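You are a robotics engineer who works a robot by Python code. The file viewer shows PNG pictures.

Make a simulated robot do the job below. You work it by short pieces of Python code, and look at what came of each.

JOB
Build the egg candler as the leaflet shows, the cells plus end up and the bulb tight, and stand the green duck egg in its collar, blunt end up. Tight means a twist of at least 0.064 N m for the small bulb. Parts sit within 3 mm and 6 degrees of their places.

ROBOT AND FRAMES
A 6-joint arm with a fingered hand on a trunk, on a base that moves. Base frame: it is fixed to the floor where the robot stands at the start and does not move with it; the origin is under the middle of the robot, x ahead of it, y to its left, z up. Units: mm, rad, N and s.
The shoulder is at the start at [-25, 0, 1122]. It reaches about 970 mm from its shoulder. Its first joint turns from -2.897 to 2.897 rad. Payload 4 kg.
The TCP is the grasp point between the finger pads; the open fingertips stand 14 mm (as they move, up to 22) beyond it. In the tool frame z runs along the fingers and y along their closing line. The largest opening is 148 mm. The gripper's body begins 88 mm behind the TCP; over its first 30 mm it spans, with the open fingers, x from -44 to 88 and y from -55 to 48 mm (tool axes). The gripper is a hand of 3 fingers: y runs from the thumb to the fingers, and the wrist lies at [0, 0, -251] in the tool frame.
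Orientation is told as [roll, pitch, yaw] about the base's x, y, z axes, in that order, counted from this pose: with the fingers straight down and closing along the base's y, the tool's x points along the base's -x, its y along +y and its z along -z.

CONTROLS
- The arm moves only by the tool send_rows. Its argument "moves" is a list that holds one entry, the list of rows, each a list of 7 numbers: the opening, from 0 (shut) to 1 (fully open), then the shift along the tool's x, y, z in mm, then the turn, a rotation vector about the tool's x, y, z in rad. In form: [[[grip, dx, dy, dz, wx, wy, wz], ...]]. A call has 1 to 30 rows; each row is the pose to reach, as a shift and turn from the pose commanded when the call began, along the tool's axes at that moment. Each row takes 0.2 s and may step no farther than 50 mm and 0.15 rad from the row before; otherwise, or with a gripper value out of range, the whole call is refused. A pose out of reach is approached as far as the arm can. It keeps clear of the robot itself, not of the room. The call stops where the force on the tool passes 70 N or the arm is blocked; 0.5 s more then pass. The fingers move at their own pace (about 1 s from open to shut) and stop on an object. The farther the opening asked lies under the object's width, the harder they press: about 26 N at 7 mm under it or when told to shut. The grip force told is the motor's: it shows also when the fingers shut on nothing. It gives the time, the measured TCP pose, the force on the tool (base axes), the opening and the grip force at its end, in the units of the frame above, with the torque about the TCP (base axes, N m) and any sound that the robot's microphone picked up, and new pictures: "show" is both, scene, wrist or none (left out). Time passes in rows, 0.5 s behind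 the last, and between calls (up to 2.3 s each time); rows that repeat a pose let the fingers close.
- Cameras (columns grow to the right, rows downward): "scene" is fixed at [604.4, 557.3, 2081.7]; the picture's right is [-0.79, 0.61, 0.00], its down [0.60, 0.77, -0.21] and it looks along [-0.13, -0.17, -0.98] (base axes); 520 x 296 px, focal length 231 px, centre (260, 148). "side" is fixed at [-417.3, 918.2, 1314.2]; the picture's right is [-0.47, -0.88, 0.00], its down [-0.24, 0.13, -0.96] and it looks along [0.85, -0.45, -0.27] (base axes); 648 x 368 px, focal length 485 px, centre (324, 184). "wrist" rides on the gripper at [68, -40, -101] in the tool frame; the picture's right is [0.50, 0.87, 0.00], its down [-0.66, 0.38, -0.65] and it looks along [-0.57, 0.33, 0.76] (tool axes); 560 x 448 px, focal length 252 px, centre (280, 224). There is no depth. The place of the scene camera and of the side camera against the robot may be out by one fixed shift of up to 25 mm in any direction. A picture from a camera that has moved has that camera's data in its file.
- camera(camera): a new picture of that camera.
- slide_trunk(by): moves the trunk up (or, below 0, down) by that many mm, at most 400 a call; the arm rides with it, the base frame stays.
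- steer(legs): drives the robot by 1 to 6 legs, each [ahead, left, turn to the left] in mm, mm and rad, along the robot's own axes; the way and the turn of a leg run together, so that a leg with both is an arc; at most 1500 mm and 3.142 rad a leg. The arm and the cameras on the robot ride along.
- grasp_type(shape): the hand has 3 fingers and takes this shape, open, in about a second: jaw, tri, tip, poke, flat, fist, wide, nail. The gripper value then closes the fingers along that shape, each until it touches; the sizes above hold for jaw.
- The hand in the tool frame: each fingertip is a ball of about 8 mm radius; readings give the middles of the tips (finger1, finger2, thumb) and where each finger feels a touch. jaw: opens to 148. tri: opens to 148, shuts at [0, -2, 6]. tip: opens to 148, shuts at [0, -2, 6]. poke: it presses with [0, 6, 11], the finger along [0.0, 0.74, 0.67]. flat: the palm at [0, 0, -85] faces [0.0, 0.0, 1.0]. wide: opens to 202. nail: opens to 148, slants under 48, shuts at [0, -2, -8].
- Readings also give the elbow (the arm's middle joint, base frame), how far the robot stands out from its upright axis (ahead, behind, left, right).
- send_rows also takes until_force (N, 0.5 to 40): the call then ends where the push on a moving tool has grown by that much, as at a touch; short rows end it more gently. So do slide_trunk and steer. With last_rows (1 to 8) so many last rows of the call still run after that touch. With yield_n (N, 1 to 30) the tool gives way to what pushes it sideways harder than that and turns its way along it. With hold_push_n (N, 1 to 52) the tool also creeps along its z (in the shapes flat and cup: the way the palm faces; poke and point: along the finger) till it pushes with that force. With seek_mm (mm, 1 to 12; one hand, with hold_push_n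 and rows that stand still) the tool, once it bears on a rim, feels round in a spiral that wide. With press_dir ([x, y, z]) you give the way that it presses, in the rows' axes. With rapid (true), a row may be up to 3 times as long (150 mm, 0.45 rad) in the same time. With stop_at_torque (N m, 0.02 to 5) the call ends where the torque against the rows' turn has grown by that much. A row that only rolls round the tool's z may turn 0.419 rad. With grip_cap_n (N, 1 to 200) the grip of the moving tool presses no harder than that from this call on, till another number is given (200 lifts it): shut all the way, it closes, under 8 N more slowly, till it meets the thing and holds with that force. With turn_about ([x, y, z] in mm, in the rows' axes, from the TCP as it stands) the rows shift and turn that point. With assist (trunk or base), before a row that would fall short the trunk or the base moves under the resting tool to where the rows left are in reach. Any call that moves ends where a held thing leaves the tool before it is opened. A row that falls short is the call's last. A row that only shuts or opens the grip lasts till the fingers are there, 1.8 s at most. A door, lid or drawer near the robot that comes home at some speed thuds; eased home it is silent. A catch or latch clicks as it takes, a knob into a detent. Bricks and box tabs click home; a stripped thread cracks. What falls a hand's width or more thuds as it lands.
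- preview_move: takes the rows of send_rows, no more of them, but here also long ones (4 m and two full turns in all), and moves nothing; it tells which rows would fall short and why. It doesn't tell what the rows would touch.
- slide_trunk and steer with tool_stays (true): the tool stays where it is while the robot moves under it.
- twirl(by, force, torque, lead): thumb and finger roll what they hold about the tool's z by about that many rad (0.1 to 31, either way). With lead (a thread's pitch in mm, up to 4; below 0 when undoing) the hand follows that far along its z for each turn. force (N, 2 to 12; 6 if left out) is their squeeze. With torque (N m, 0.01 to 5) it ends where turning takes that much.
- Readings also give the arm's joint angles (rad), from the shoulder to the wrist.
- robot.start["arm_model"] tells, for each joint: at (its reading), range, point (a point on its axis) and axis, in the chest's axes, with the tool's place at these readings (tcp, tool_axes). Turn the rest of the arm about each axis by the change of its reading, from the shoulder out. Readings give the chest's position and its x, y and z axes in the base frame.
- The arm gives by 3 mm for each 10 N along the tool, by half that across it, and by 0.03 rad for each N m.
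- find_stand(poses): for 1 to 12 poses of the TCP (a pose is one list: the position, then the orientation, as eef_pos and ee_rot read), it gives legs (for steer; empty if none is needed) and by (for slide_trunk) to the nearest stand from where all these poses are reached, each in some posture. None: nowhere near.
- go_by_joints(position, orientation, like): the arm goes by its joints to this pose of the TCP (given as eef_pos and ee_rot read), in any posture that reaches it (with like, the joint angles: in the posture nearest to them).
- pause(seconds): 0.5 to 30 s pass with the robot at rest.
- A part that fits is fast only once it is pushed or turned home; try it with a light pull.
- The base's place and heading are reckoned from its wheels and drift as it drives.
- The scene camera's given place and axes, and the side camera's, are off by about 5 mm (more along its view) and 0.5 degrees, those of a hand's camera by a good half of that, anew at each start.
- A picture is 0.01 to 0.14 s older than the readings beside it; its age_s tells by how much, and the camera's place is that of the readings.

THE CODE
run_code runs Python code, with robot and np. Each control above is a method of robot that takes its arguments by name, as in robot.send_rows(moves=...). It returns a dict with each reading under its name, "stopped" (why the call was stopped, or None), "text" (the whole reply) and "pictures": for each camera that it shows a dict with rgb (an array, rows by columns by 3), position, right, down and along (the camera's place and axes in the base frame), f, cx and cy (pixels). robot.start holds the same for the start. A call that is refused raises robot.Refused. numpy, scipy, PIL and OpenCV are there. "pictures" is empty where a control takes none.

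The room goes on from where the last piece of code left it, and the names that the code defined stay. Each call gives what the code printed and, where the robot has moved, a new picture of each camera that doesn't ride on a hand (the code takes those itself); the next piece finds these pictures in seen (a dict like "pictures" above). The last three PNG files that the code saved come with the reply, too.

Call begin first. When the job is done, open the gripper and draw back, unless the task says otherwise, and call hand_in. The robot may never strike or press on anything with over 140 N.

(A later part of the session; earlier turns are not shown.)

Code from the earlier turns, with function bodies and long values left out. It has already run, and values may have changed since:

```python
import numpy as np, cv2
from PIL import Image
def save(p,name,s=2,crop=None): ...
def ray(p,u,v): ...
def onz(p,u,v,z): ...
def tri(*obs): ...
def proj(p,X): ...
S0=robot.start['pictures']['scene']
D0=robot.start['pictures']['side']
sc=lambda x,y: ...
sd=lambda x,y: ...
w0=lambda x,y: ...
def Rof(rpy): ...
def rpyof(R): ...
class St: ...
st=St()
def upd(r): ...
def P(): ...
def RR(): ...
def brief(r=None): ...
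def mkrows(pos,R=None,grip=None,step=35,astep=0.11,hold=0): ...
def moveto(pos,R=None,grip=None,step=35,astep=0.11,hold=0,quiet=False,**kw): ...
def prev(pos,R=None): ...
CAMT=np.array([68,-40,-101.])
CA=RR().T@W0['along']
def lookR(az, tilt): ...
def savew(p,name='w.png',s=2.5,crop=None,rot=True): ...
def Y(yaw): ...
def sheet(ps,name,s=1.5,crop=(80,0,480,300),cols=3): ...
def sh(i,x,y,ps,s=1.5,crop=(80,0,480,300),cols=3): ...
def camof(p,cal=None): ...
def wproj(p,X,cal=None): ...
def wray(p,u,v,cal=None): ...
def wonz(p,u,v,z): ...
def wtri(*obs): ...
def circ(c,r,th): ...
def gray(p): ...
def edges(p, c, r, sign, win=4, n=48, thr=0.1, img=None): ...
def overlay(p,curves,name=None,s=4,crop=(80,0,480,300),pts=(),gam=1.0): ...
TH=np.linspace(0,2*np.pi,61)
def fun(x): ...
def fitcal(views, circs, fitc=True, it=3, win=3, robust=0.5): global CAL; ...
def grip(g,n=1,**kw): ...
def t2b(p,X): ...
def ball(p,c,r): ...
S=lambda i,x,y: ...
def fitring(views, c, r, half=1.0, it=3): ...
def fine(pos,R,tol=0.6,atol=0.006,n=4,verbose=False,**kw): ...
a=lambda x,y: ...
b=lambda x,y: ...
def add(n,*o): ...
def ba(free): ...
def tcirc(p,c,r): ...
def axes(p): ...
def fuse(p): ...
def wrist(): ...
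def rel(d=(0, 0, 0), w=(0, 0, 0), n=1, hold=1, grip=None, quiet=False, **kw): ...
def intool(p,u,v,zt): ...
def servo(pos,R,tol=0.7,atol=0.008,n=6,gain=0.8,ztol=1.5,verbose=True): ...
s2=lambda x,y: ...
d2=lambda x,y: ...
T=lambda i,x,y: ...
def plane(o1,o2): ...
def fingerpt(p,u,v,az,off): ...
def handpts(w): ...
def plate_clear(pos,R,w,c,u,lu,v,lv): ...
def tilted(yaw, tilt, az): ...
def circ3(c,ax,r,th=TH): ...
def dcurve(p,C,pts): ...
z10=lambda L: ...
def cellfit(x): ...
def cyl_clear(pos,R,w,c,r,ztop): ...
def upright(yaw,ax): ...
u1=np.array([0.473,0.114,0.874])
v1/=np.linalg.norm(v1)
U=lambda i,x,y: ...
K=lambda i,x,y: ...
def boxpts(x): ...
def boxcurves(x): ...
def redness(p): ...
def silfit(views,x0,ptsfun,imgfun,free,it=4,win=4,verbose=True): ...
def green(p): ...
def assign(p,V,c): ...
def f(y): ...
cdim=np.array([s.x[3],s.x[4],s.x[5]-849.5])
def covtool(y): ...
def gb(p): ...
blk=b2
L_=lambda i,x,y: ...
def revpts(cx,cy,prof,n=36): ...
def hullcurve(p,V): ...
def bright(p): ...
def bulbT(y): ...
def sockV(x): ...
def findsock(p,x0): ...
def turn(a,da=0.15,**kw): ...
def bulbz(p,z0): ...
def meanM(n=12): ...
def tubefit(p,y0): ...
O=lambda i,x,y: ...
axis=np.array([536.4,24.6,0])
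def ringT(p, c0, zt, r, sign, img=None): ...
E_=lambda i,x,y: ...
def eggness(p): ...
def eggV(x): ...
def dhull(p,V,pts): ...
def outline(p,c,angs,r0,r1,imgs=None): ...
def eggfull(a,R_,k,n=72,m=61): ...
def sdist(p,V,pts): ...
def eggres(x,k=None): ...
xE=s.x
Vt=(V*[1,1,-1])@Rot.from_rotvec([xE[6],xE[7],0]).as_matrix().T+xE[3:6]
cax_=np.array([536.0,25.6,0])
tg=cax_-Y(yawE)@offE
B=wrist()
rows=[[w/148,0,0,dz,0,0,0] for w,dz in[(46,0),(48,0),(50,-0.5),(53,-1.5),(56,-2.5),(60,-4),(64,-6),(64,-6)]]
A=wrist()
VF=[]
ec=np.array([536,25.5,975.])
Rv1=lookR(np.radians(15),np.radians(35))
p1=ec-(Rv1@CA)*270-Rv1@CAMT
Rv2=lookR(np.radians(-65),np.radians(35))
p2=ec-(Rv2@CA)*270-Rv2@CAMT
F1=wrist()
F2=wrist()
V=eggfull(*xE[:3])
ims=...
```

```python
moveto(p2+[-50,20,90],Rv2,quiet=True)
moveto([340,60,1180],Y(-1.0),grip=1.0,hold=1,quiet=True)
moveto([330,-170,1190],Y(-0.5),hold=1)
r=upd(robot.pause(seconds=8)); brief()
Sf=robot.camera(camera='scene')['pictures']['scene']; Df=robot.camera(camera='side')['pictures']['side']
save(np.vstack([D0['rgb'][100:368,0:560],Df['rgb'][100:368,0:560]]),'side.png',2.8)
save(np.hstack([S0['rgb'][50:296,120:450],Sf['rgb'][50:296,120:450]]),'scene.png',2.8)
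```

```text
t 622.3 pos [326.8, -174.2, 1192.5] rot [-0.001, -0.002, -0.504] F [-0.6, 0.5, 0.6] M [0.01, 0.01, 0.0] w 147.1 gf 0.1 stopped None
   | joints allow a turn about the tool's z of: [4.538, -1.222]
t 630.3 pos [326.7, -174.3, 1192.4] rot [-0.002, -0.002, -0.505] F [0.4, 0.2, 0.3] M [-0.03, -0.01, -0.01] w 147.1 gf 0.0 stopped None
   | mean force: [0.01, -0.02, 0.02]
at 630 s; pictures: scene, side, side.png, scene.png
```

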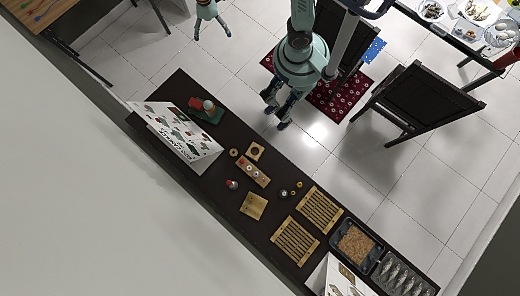

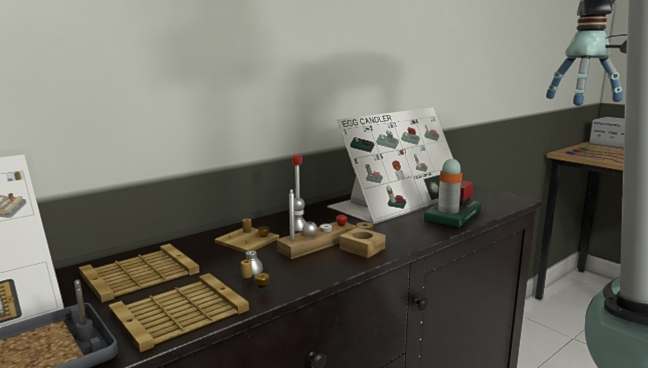

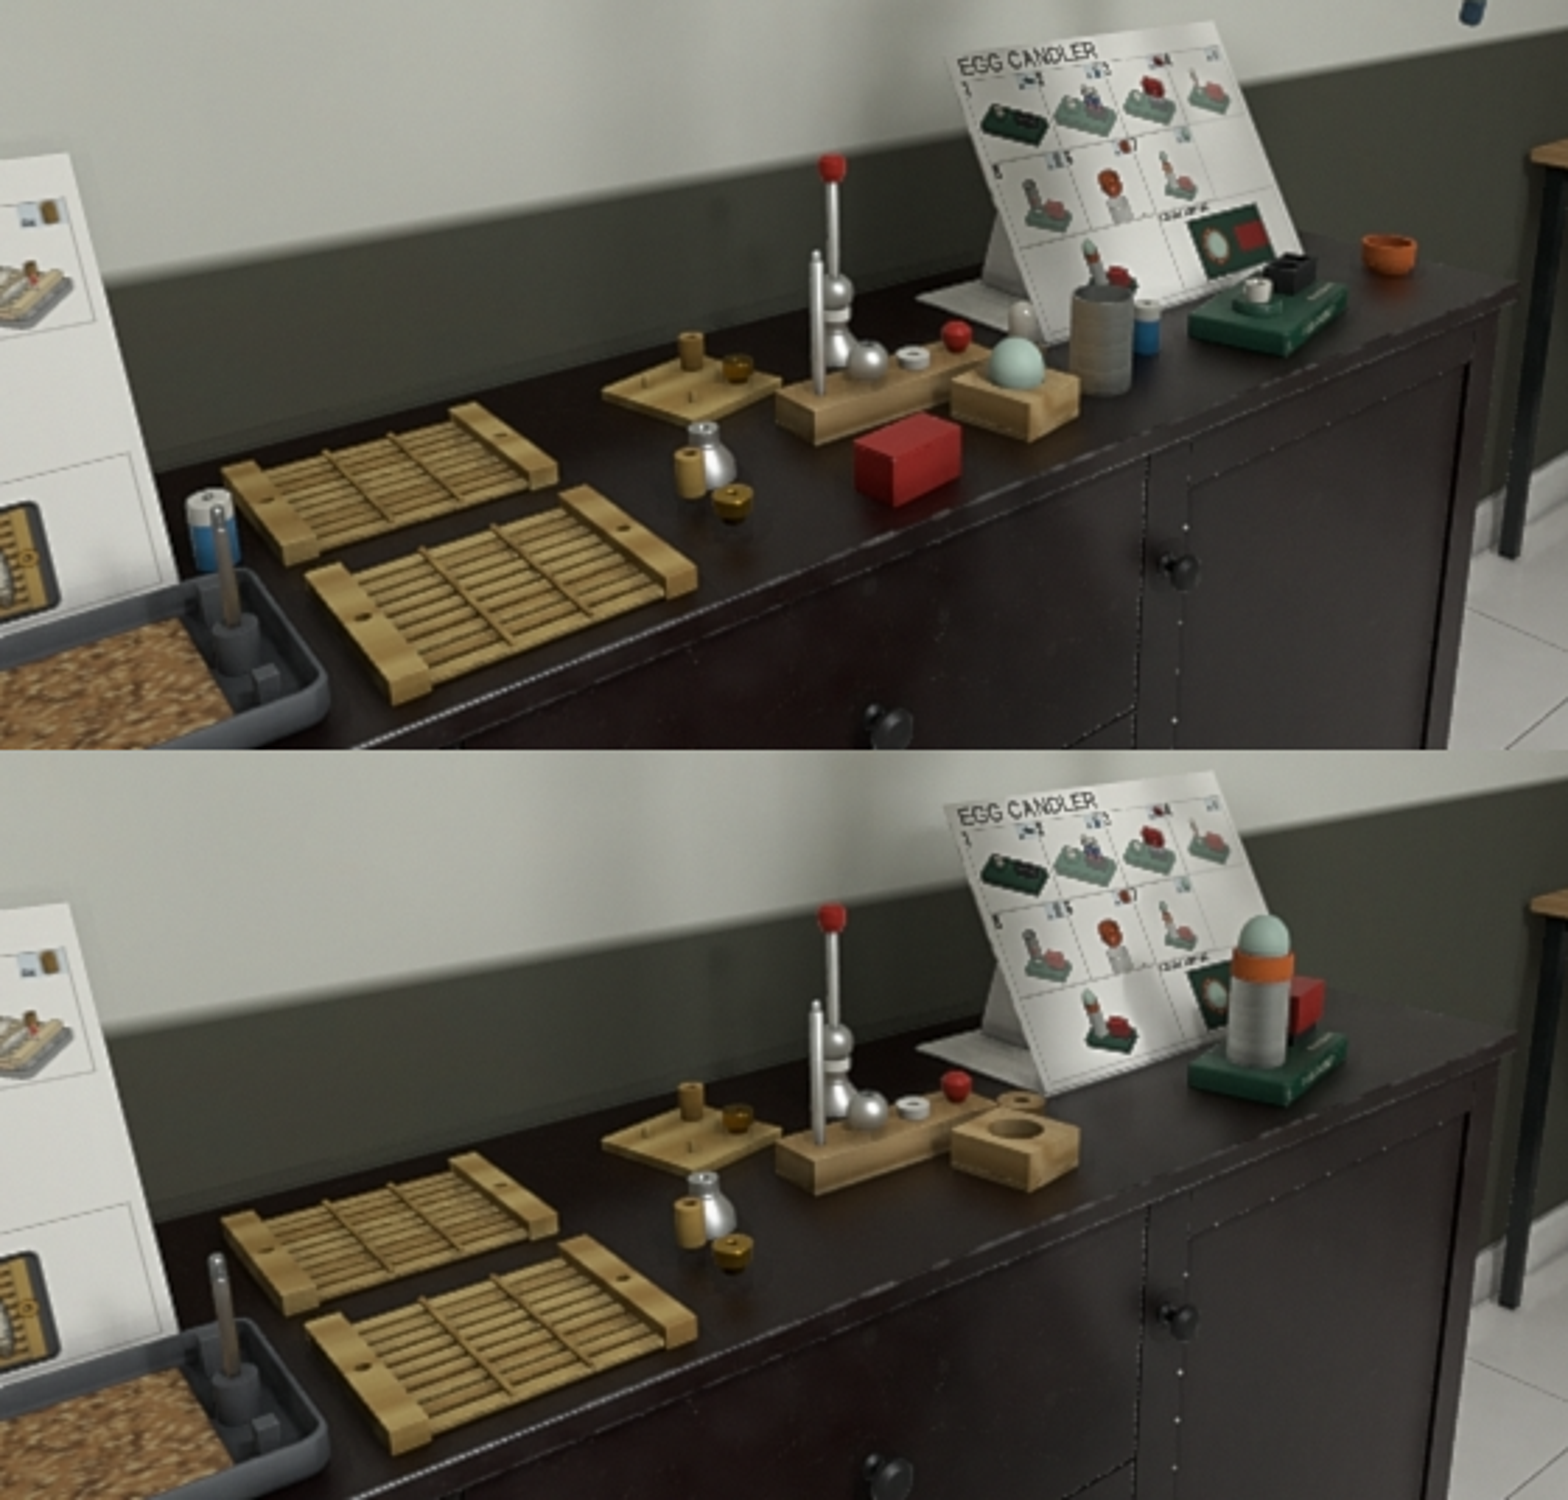

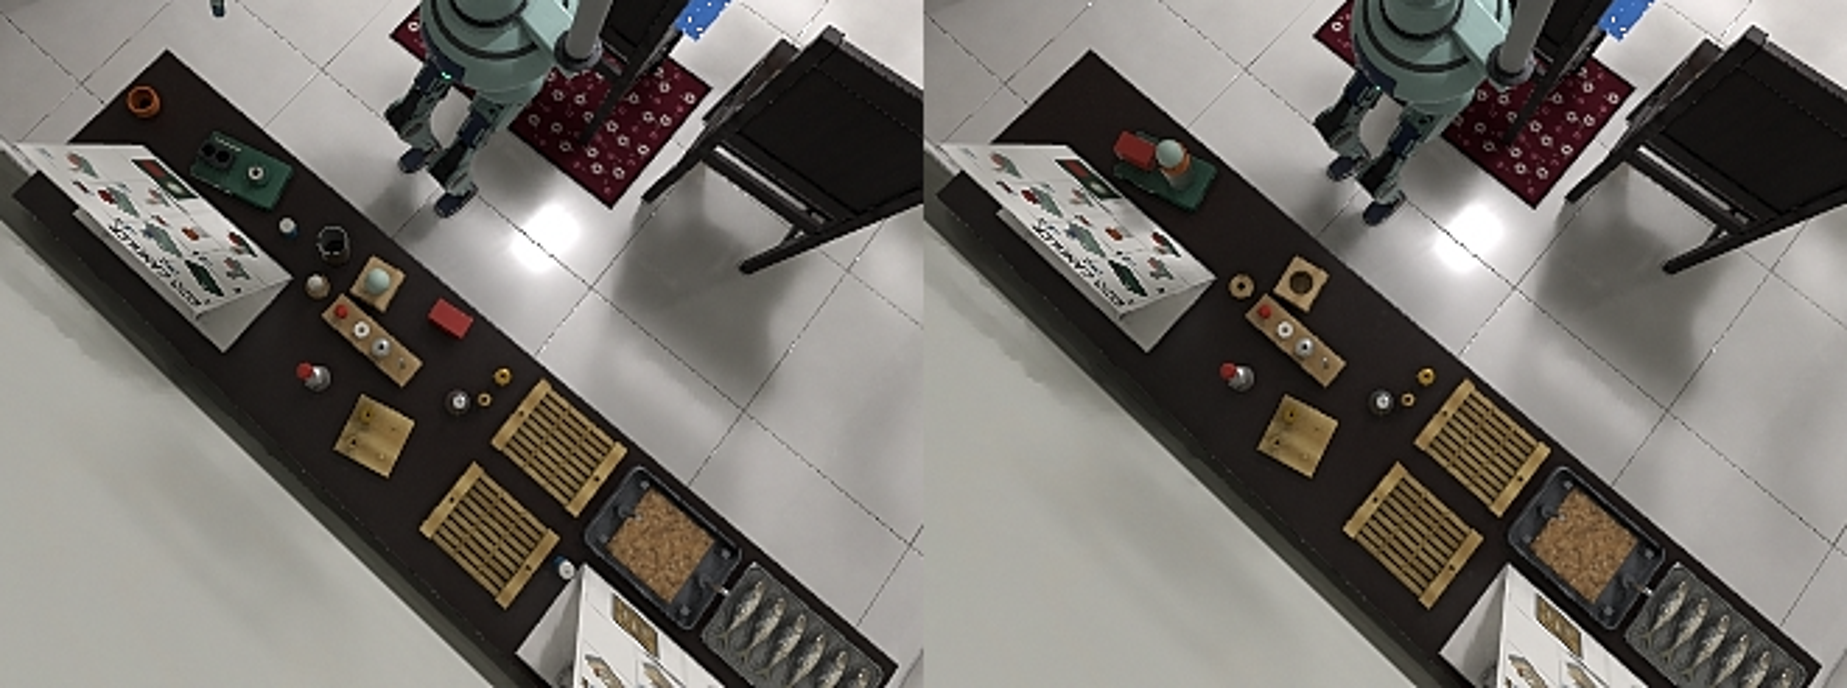

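Request:
hand_in()

```text
Handed in.
```

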